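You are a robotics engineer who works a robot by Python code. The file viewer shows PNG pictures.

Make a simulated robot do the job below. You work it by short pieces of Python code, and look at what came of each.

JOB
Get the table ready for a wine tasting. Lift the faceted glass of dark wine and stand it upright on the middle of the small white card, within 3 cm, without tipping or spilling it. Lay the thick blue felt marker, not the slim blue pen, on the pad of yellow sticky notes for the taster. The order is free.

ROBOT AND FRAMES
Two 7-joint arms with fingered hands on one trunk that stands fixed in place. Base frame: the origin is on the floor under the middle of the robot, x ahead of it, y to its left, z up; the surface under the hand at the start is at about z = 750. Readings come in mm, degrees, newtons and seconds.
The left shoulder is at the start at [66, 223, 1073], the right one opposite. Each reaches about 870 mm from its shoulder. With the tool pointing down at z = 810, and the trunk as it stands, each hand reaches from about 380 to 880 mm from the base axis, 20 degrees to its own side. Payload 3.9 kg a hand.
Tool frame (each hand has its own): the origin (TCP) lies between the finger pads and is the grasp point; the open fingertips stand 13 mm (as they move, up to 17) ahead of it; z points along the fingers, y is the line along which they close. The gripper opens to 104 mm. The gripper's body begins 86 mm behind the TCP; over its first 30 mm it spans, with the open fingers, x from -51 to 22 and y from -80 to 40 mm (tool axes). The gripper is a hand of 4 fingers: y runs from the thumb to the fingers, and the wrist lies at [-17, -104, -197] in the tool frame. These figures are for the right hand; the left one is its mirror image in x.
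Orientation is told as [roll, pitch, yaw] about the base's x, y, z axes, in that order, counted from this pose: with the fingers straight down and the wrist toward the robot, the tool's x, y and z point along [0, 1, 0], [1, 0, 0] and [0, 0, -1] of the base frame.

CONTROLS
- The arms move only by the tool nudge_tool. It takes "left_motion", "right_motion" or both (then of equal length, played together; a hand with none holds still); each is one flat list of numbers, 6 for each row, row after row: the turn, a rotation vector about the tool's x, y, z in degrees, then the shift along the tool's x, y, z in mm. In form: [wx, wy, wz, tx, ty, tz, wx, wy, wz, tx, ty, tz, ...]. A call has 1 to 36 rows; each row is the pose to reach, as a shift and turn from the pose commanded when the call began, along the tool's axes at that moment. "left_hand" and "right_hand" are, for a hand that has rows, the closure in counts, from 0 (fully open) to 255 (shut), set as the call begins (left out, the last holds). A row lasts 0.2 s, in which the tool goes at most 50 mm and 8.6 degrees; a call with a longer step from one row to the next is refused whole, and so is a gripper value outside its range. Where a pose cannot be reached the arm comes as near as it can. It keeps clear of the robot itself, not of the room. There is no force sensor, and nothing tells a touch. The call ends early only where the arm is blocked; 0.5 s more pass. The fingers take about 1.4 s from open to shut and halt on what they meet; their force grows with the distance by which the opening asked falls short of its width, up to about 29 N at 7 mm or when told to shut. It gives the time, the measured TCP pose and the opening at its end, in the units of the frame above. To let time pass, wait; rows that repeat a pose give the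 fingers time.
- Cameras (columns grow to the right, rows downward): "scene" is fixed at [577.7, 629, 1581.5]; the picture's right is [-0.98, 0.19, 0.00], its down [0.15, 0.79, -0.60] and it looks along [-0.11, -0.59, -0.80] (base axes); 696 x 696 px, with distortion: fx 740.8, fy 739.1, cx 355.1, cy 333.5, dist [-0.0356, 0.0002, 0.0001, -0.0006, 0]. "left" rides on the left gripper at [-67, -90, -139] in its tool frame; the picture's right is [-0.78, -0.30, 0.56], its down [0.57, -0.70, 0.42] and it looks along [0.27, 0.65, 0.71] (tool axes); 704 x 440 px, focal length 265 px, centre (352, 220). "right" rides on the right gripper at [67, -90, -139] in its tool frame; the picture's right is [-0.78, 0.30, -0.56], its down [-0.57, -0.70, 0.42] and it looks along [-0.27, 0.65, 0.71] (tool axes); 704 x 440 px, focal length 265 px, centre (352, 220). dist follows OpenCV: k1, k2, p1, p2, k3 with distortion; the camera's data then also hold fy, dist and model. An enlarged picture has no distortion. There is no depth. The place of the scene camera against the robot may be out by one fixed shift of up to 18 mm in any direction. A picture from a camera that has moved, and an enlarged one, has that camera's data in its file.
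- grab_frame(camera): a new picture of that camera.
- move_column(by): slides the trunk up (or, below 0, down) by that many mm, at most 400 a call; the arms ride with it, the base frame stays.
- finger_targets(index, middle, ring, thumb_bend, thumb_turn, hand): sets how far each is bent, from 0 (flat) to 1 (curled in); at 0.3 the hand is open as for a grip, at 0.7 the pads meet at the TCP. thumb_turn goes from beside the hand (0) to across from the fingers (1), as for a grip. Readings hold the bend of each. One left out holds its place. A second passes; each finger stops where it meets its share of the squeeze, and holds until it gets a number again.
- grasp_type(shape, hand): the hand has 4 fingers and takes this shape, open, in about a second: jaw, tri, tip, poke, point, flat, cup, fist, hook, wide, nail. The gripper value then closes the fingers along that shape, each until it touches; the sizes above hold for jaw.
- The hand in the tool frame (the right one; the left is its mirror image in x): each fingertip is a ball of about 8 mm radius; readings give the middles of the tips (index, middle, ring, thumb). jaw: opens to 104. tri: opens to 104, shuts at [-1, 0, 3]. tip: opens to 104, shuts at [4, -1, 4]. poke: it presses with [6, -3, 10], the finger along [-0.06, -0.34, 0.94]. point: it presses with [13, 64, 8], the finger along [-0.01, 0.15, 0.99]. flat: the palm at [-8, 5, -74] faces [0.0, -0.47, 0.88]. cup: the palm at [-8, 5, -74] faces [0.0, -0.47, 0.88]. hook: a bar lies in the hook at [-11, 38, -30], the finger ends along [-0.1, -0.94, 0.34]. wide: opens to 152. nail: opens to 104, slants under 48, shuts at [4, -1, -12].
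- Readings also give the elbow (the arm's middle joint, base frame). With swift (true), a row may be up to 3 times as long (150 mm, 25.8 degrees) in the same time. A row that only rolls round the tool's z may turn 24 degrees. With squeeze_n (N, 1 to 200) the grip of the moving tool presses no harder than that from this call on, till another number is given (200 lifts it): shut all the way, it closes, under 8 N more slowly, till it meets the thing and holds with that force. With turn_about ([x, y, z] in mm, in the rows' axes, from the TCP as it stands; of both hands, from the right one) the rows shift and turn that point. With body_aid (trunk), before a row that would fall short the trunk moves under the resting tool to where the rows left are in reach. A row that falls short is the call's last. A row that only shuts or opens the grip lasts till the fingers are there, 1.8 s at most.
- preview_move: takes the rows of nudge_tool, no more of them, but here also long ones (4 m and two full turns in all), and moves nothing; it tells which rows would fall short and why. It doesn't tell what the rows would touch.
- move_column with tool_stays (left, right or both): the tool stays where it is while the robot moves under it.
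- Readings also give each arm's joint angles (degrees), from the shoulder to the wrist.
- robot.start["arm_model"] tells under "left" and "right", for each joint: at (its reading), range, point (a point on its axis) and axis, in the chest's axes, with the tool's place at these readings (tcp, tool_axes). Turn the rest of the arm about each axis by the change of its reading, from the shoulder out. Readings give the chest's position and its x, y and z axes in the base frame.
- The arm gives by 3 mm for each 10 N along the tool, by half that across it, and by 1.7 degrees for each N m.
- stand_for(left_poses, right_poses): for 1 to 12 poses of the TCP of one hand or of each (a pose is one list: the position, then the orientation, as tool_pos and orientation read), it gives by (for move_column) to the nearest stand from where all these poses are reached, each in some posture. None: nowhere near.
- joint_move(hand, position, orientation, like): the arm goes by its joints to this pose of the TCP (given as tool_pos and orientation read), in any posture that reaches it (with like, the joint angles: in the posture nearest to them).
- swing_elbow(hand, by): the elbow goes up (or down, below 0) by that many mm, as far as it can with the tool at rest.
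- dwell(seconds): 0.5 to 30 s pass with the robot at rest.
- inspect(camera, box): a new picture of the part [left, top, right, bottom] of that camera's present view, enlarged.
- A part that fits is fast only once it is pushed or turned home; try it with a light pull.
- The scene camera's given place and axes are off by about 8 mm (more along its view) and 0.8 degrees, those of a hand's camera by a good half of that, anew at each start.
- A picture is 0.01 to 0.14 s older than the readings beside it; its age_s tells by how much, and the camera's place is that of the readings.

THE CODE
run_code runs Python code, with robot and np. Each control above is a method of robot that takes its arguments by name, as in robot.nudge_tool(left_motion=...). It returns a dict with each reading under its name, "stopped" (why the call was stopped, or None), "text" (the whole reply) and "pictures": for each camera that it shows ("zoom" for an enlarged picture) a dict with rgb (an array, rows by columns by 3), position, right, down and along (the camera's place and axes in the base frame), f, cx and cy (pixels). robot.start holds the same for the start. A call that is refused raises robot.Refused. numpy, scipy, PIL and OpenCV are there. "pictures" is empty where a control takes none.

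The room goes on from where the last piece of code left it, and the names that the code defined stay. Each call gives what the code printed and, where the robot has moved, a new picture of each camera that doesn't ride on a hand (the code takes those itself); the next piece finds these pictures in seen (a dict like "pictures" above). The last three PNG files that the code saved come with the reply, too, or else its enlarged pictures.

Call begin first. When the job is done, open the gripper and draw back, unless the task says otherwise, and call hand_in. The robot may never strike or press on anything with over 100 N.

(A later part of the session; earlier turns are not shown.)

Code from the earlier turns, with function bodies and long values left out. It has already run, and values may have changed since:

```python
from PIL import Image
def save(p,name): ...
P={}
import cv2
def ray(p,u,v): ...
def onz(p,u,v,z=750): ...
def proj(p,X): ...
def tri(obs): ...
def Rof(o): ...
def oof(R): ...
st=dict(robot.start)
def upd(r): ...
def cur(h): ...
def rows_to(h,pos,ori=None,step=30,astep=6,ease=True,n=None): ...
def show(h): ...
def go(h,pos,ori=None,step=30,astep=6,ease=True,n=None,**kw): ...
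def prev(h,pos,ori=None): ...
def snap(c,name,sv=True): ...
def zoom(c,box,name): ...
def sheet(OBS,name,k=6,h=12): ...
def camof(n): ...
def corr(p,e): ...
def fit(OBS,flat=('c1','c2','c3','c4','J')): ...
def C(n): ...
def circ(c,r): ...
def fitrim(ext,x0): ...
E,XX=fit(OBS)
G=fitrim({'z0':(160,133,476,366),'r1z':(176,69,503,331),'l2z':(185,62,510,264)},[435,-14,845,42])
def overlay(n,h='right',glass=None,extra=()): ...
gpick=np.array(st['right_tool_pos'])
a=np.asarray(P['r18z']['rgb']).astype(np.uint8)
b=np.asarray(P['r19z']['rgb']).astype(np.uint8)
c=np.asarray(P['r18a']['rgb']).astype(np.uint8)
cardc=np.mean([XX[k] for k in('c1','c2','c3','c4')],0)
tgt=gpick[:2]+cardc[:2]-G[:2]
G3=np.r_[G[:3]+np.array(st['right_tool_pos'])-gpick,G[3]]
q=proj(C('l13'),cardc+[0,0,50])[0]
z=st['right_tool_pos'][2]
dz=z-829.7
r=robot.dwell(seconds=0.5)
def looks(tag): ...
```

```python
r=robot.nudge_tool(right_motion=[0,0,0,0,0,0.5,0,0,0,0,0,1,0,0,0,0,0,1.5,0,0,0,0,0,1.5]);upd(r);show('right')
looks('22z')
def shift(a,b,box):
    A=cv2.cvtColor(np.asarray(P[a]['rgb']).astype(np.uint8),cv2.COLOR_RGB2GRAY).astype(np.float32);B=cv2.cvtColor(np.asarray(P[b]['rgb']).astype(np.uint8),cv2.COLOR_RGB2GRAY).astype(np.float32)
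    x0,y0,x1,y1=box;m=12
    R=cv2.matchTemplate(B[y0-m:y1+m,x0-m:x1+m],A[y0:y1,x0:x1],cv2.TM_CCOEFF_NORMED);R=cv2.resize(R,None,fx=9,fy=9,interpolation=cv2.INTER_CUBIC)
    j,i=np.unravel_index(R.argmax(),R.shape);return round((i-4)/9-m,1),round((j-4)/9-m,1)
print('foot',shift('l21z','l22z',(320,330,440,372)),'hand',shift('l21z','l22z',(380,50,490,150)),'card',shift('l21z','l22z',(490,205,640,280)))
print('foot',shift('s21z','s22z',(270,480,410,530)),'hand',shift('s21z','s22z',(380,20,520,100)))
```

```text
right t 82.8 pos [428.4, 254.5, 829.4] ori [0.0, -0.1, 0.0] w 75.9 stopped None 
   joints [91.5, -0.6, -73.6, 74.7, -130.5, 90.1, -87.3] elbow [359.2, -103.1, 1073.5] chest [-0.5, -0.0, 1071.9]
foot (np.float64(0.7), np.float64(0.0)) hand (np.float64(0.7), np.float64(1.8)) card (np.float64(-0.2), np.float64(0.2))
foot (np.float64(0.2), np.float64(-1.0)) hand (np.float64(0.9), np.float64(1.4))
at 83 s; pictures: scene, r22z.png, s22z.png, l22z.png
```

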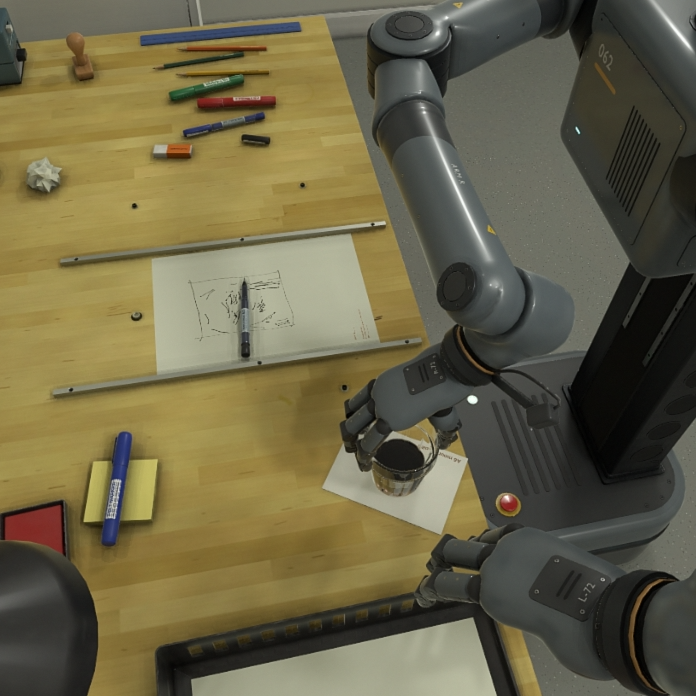

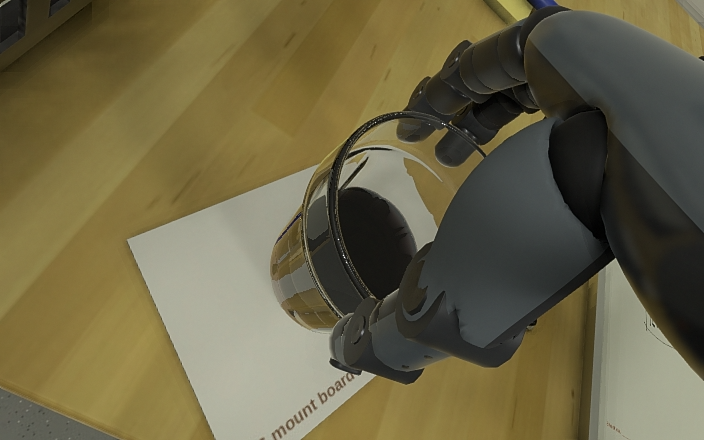

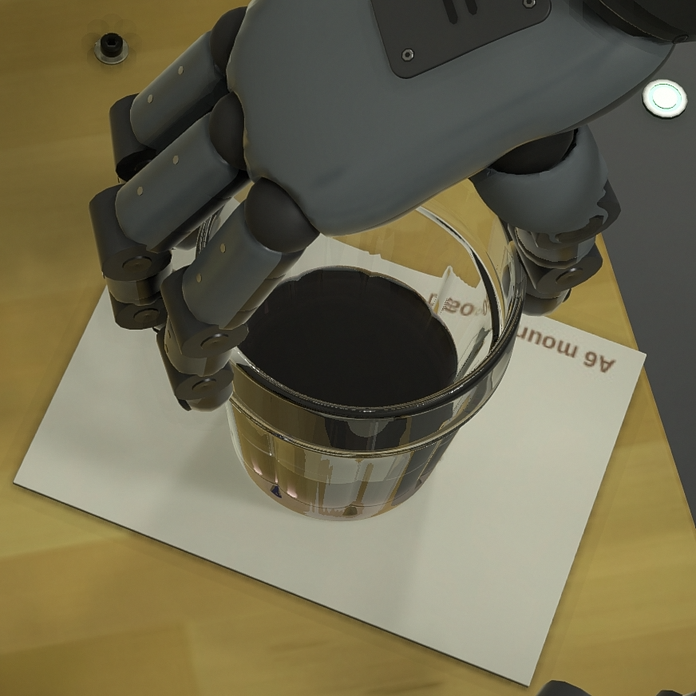

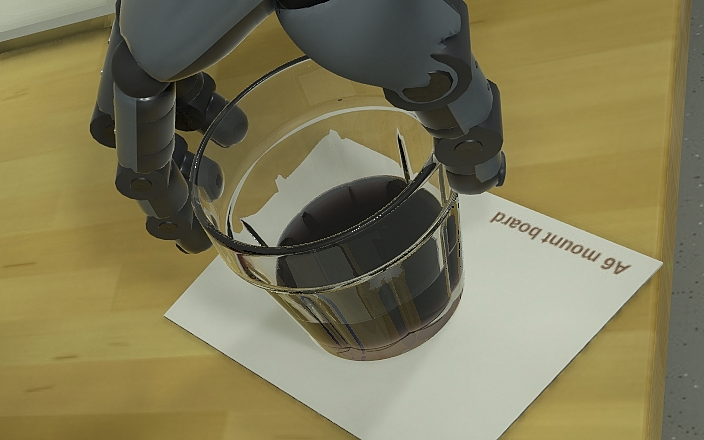

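```python
r=robot.nudge_tool(right_motion=[0]*6*3,right_hand=255,squeeze_n=5);upd(r);print(st['right_tool_pos'],st['right_width'],st['right_fingertips'])
for c in (55,35,0):
    r=robot.nudge_tool(right_motion=[0]*6*2,right_hand=c);upd(r);print(c,st['right_tool_pos'],st['right_width'],st['right_fingertips'])
looks('23z')
```

```text
[429.8, 253.7, 828.1] 76.0 [[11.0, 45.1, 3.9], [-11.5, 46.3, 3.8], [-33.2, 40.7, 0.7], [0.0, -46.3, 2.9]]
55 [428.7, 253.6, 826.3] 78.4 [[11.5, 47.7, 4.1], [-10.4, 48.6, 4.0], [-33.6, 48.5, 1.1], [-0.9, -49.1, 1.9]]
35 [428.7, 253.7, 826.5] 90.1 [[12.3, 52.1, 4.4], [-10.3, 52.8, 3.9], [-34.2, 52.7, 1.1], [0.2, -54.3, 3.0]]
0 [428.8, 253.6, 826.4] 96.4 [[11.7, 59.2, 3.0], [-11.1, 58.8, 3.2], [-35.6, 60.6, 0.1], [-0.2, -60.5, 1.1]]
at 88 s; pictures: scene, r23z.png, s23z.png, l23z.png
```

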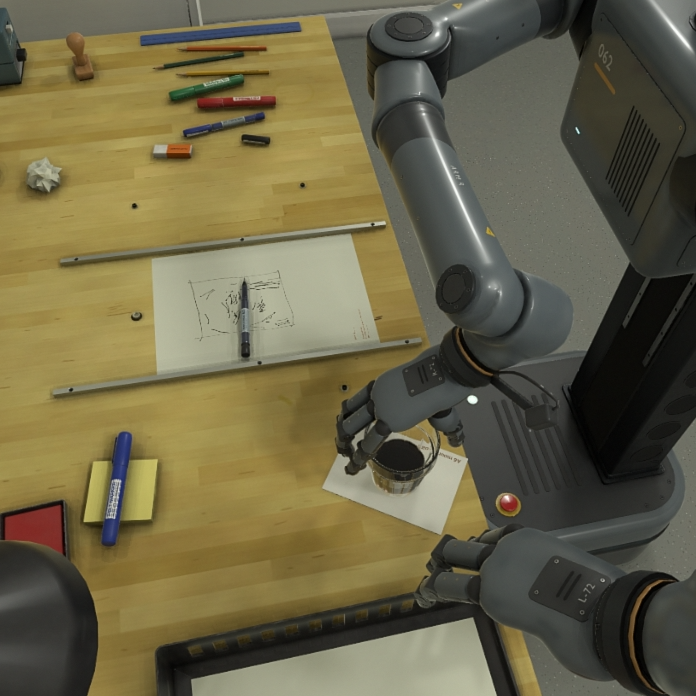

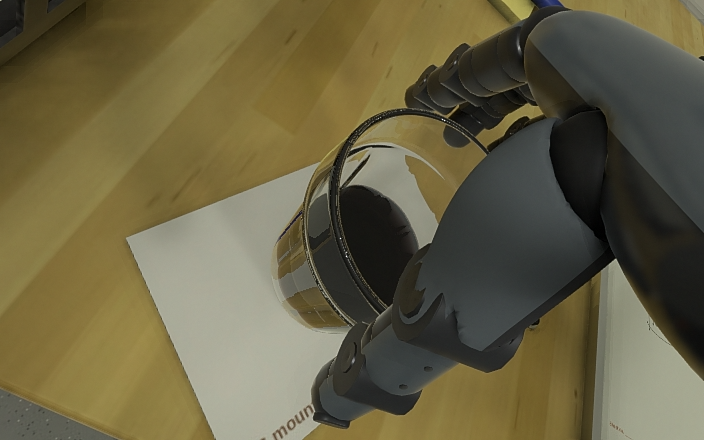

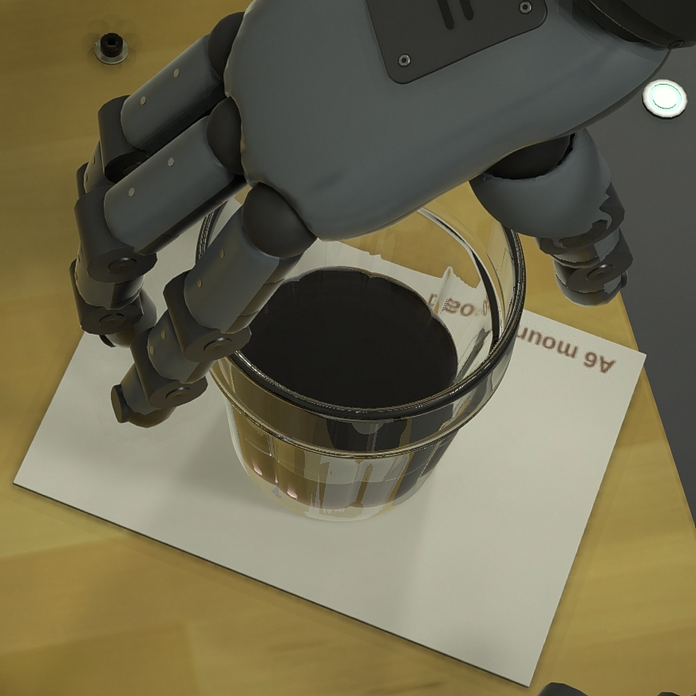

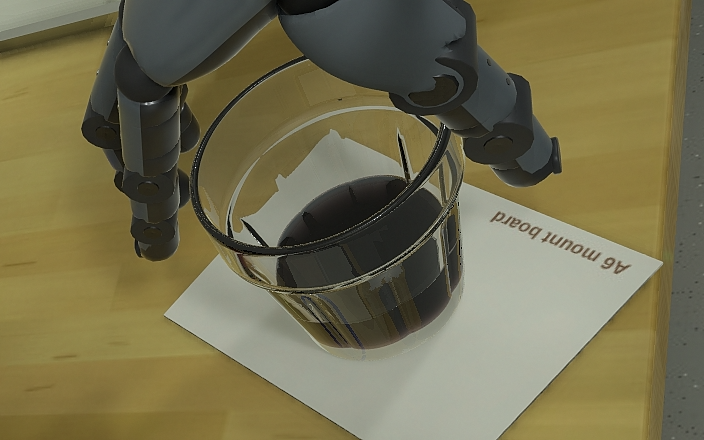

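```python
go('right',[429,253.6,880],[0,0,0],step=8)
go('right',[429,253.6,950],[0,0,0],step=25)
go('right',[470,-120,1000],[0,0,0],step=40)
r=robot.dwell(seconds=3);upd(r)
q=proj(C('scene0'),cardc+[0,0,40])[0];zoom('scene',[q[0]-80,q[1]-80,q[0]+80,q[1]+80],'s24z')
q=proj(C('l13'),cardc+[0,0,45])[0];zoom('left',[q[0]-75,q[1]-55,q[0]+75,q[1]+65],'l24z')
Gf=np.r_[cardc[:2],G[2]+1.5,G[3]]
overlay('s24z',glass=Gf,extra=[cardc]+[XX[k] for k in('c1','c2','c3','c4')]);overlay('l24z',glass=Gf,extra=[cardc]+[XX[k] for k in('c1','c2','c3','c4')])
zoom('scene',[40,410,200,570],'s24p')
print('marker shift px',shift('s11z','s24p',(280,300,370,470)))
```

```text
right t 92.1 pos [429.9, 252.8, 879.4] ori [0.0, 0.0, 0.0] w 95.9 stopped None 
   joints [96.0, 1.7, -69.4, 75.9, -126.7, 93.6, -89.6] elbow [358.8, -106.6, 1099.1] chest [1.4, -0.3, 1071.0]
right t 93.5 pos [429.8, 253.8, 952.4] ori [0.0, 0.0, 0.0] w 95.9 stopped None 
   joints [103.2, 3.9, -65.1, 74.4, -120.6, 96.7, -92.7] elbow [356.9, -105.1, 1138.7] chest [1.0, 1.0, 1072.8]
right t 96.9 pos [468.5, -120.2, 999.9] ori [0.1, 0.0, 0.0] w 95.9 stopped None 
   joints [80.8, 80.1, -52.7, 124.1, -101.9, 84.4, -116.1] elbow [246.1, -456.9, 1154.3] chest [0.8, 0.7, 1072.3]
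marker shift px (np.float64(0.0), np.float64(0.0))
at 101 s; pictures: scene, s24z.png, l24z.png, s24p.png
```

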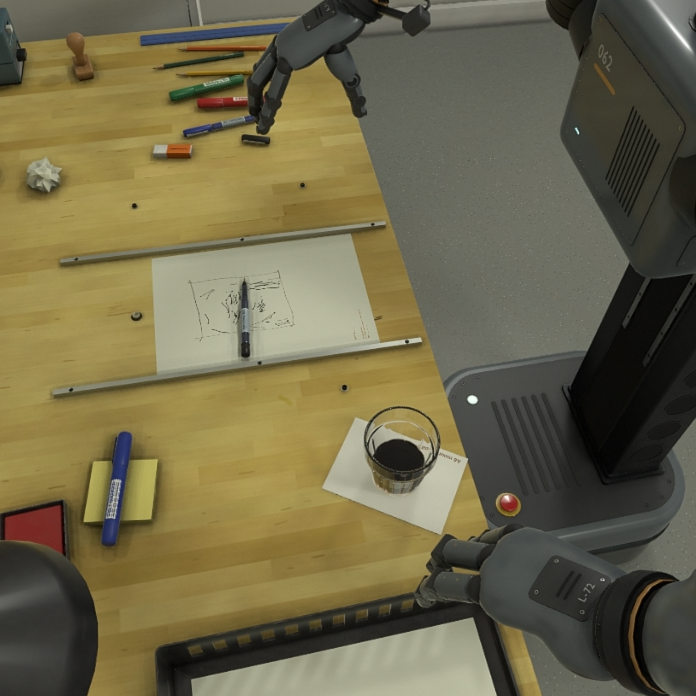

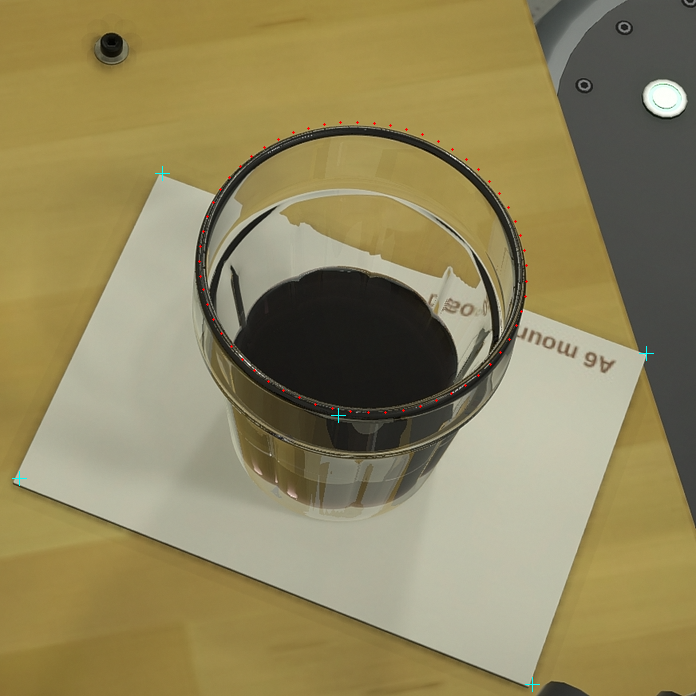

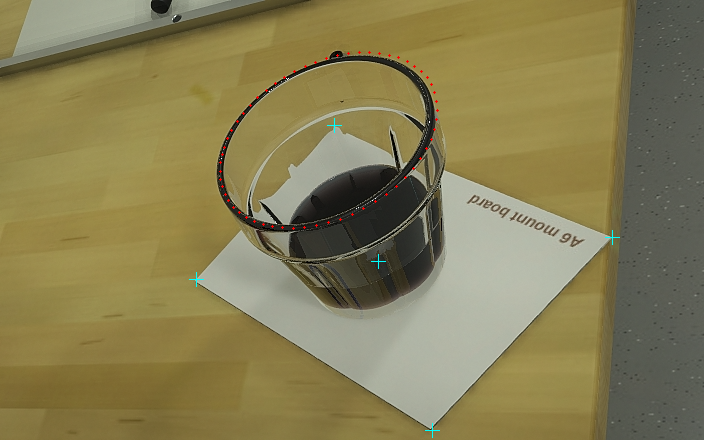

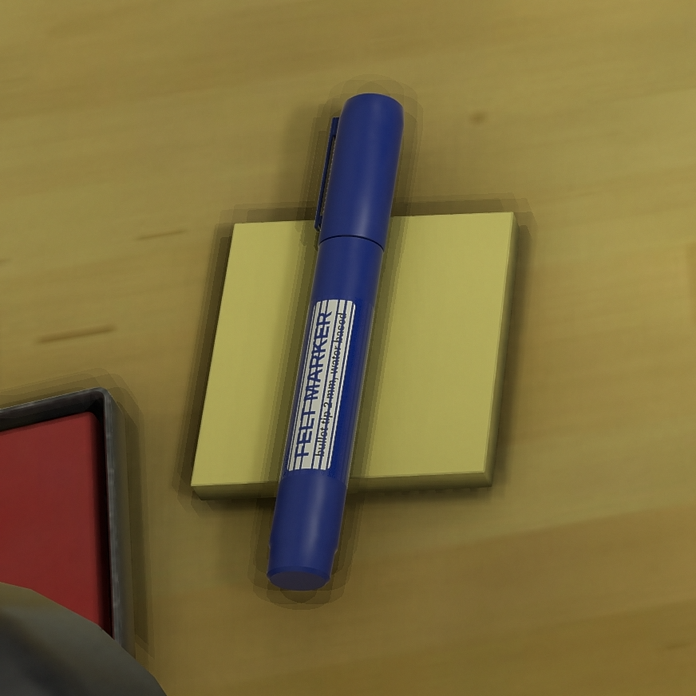

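Request:
hand_in()

```text
Handed in.
```

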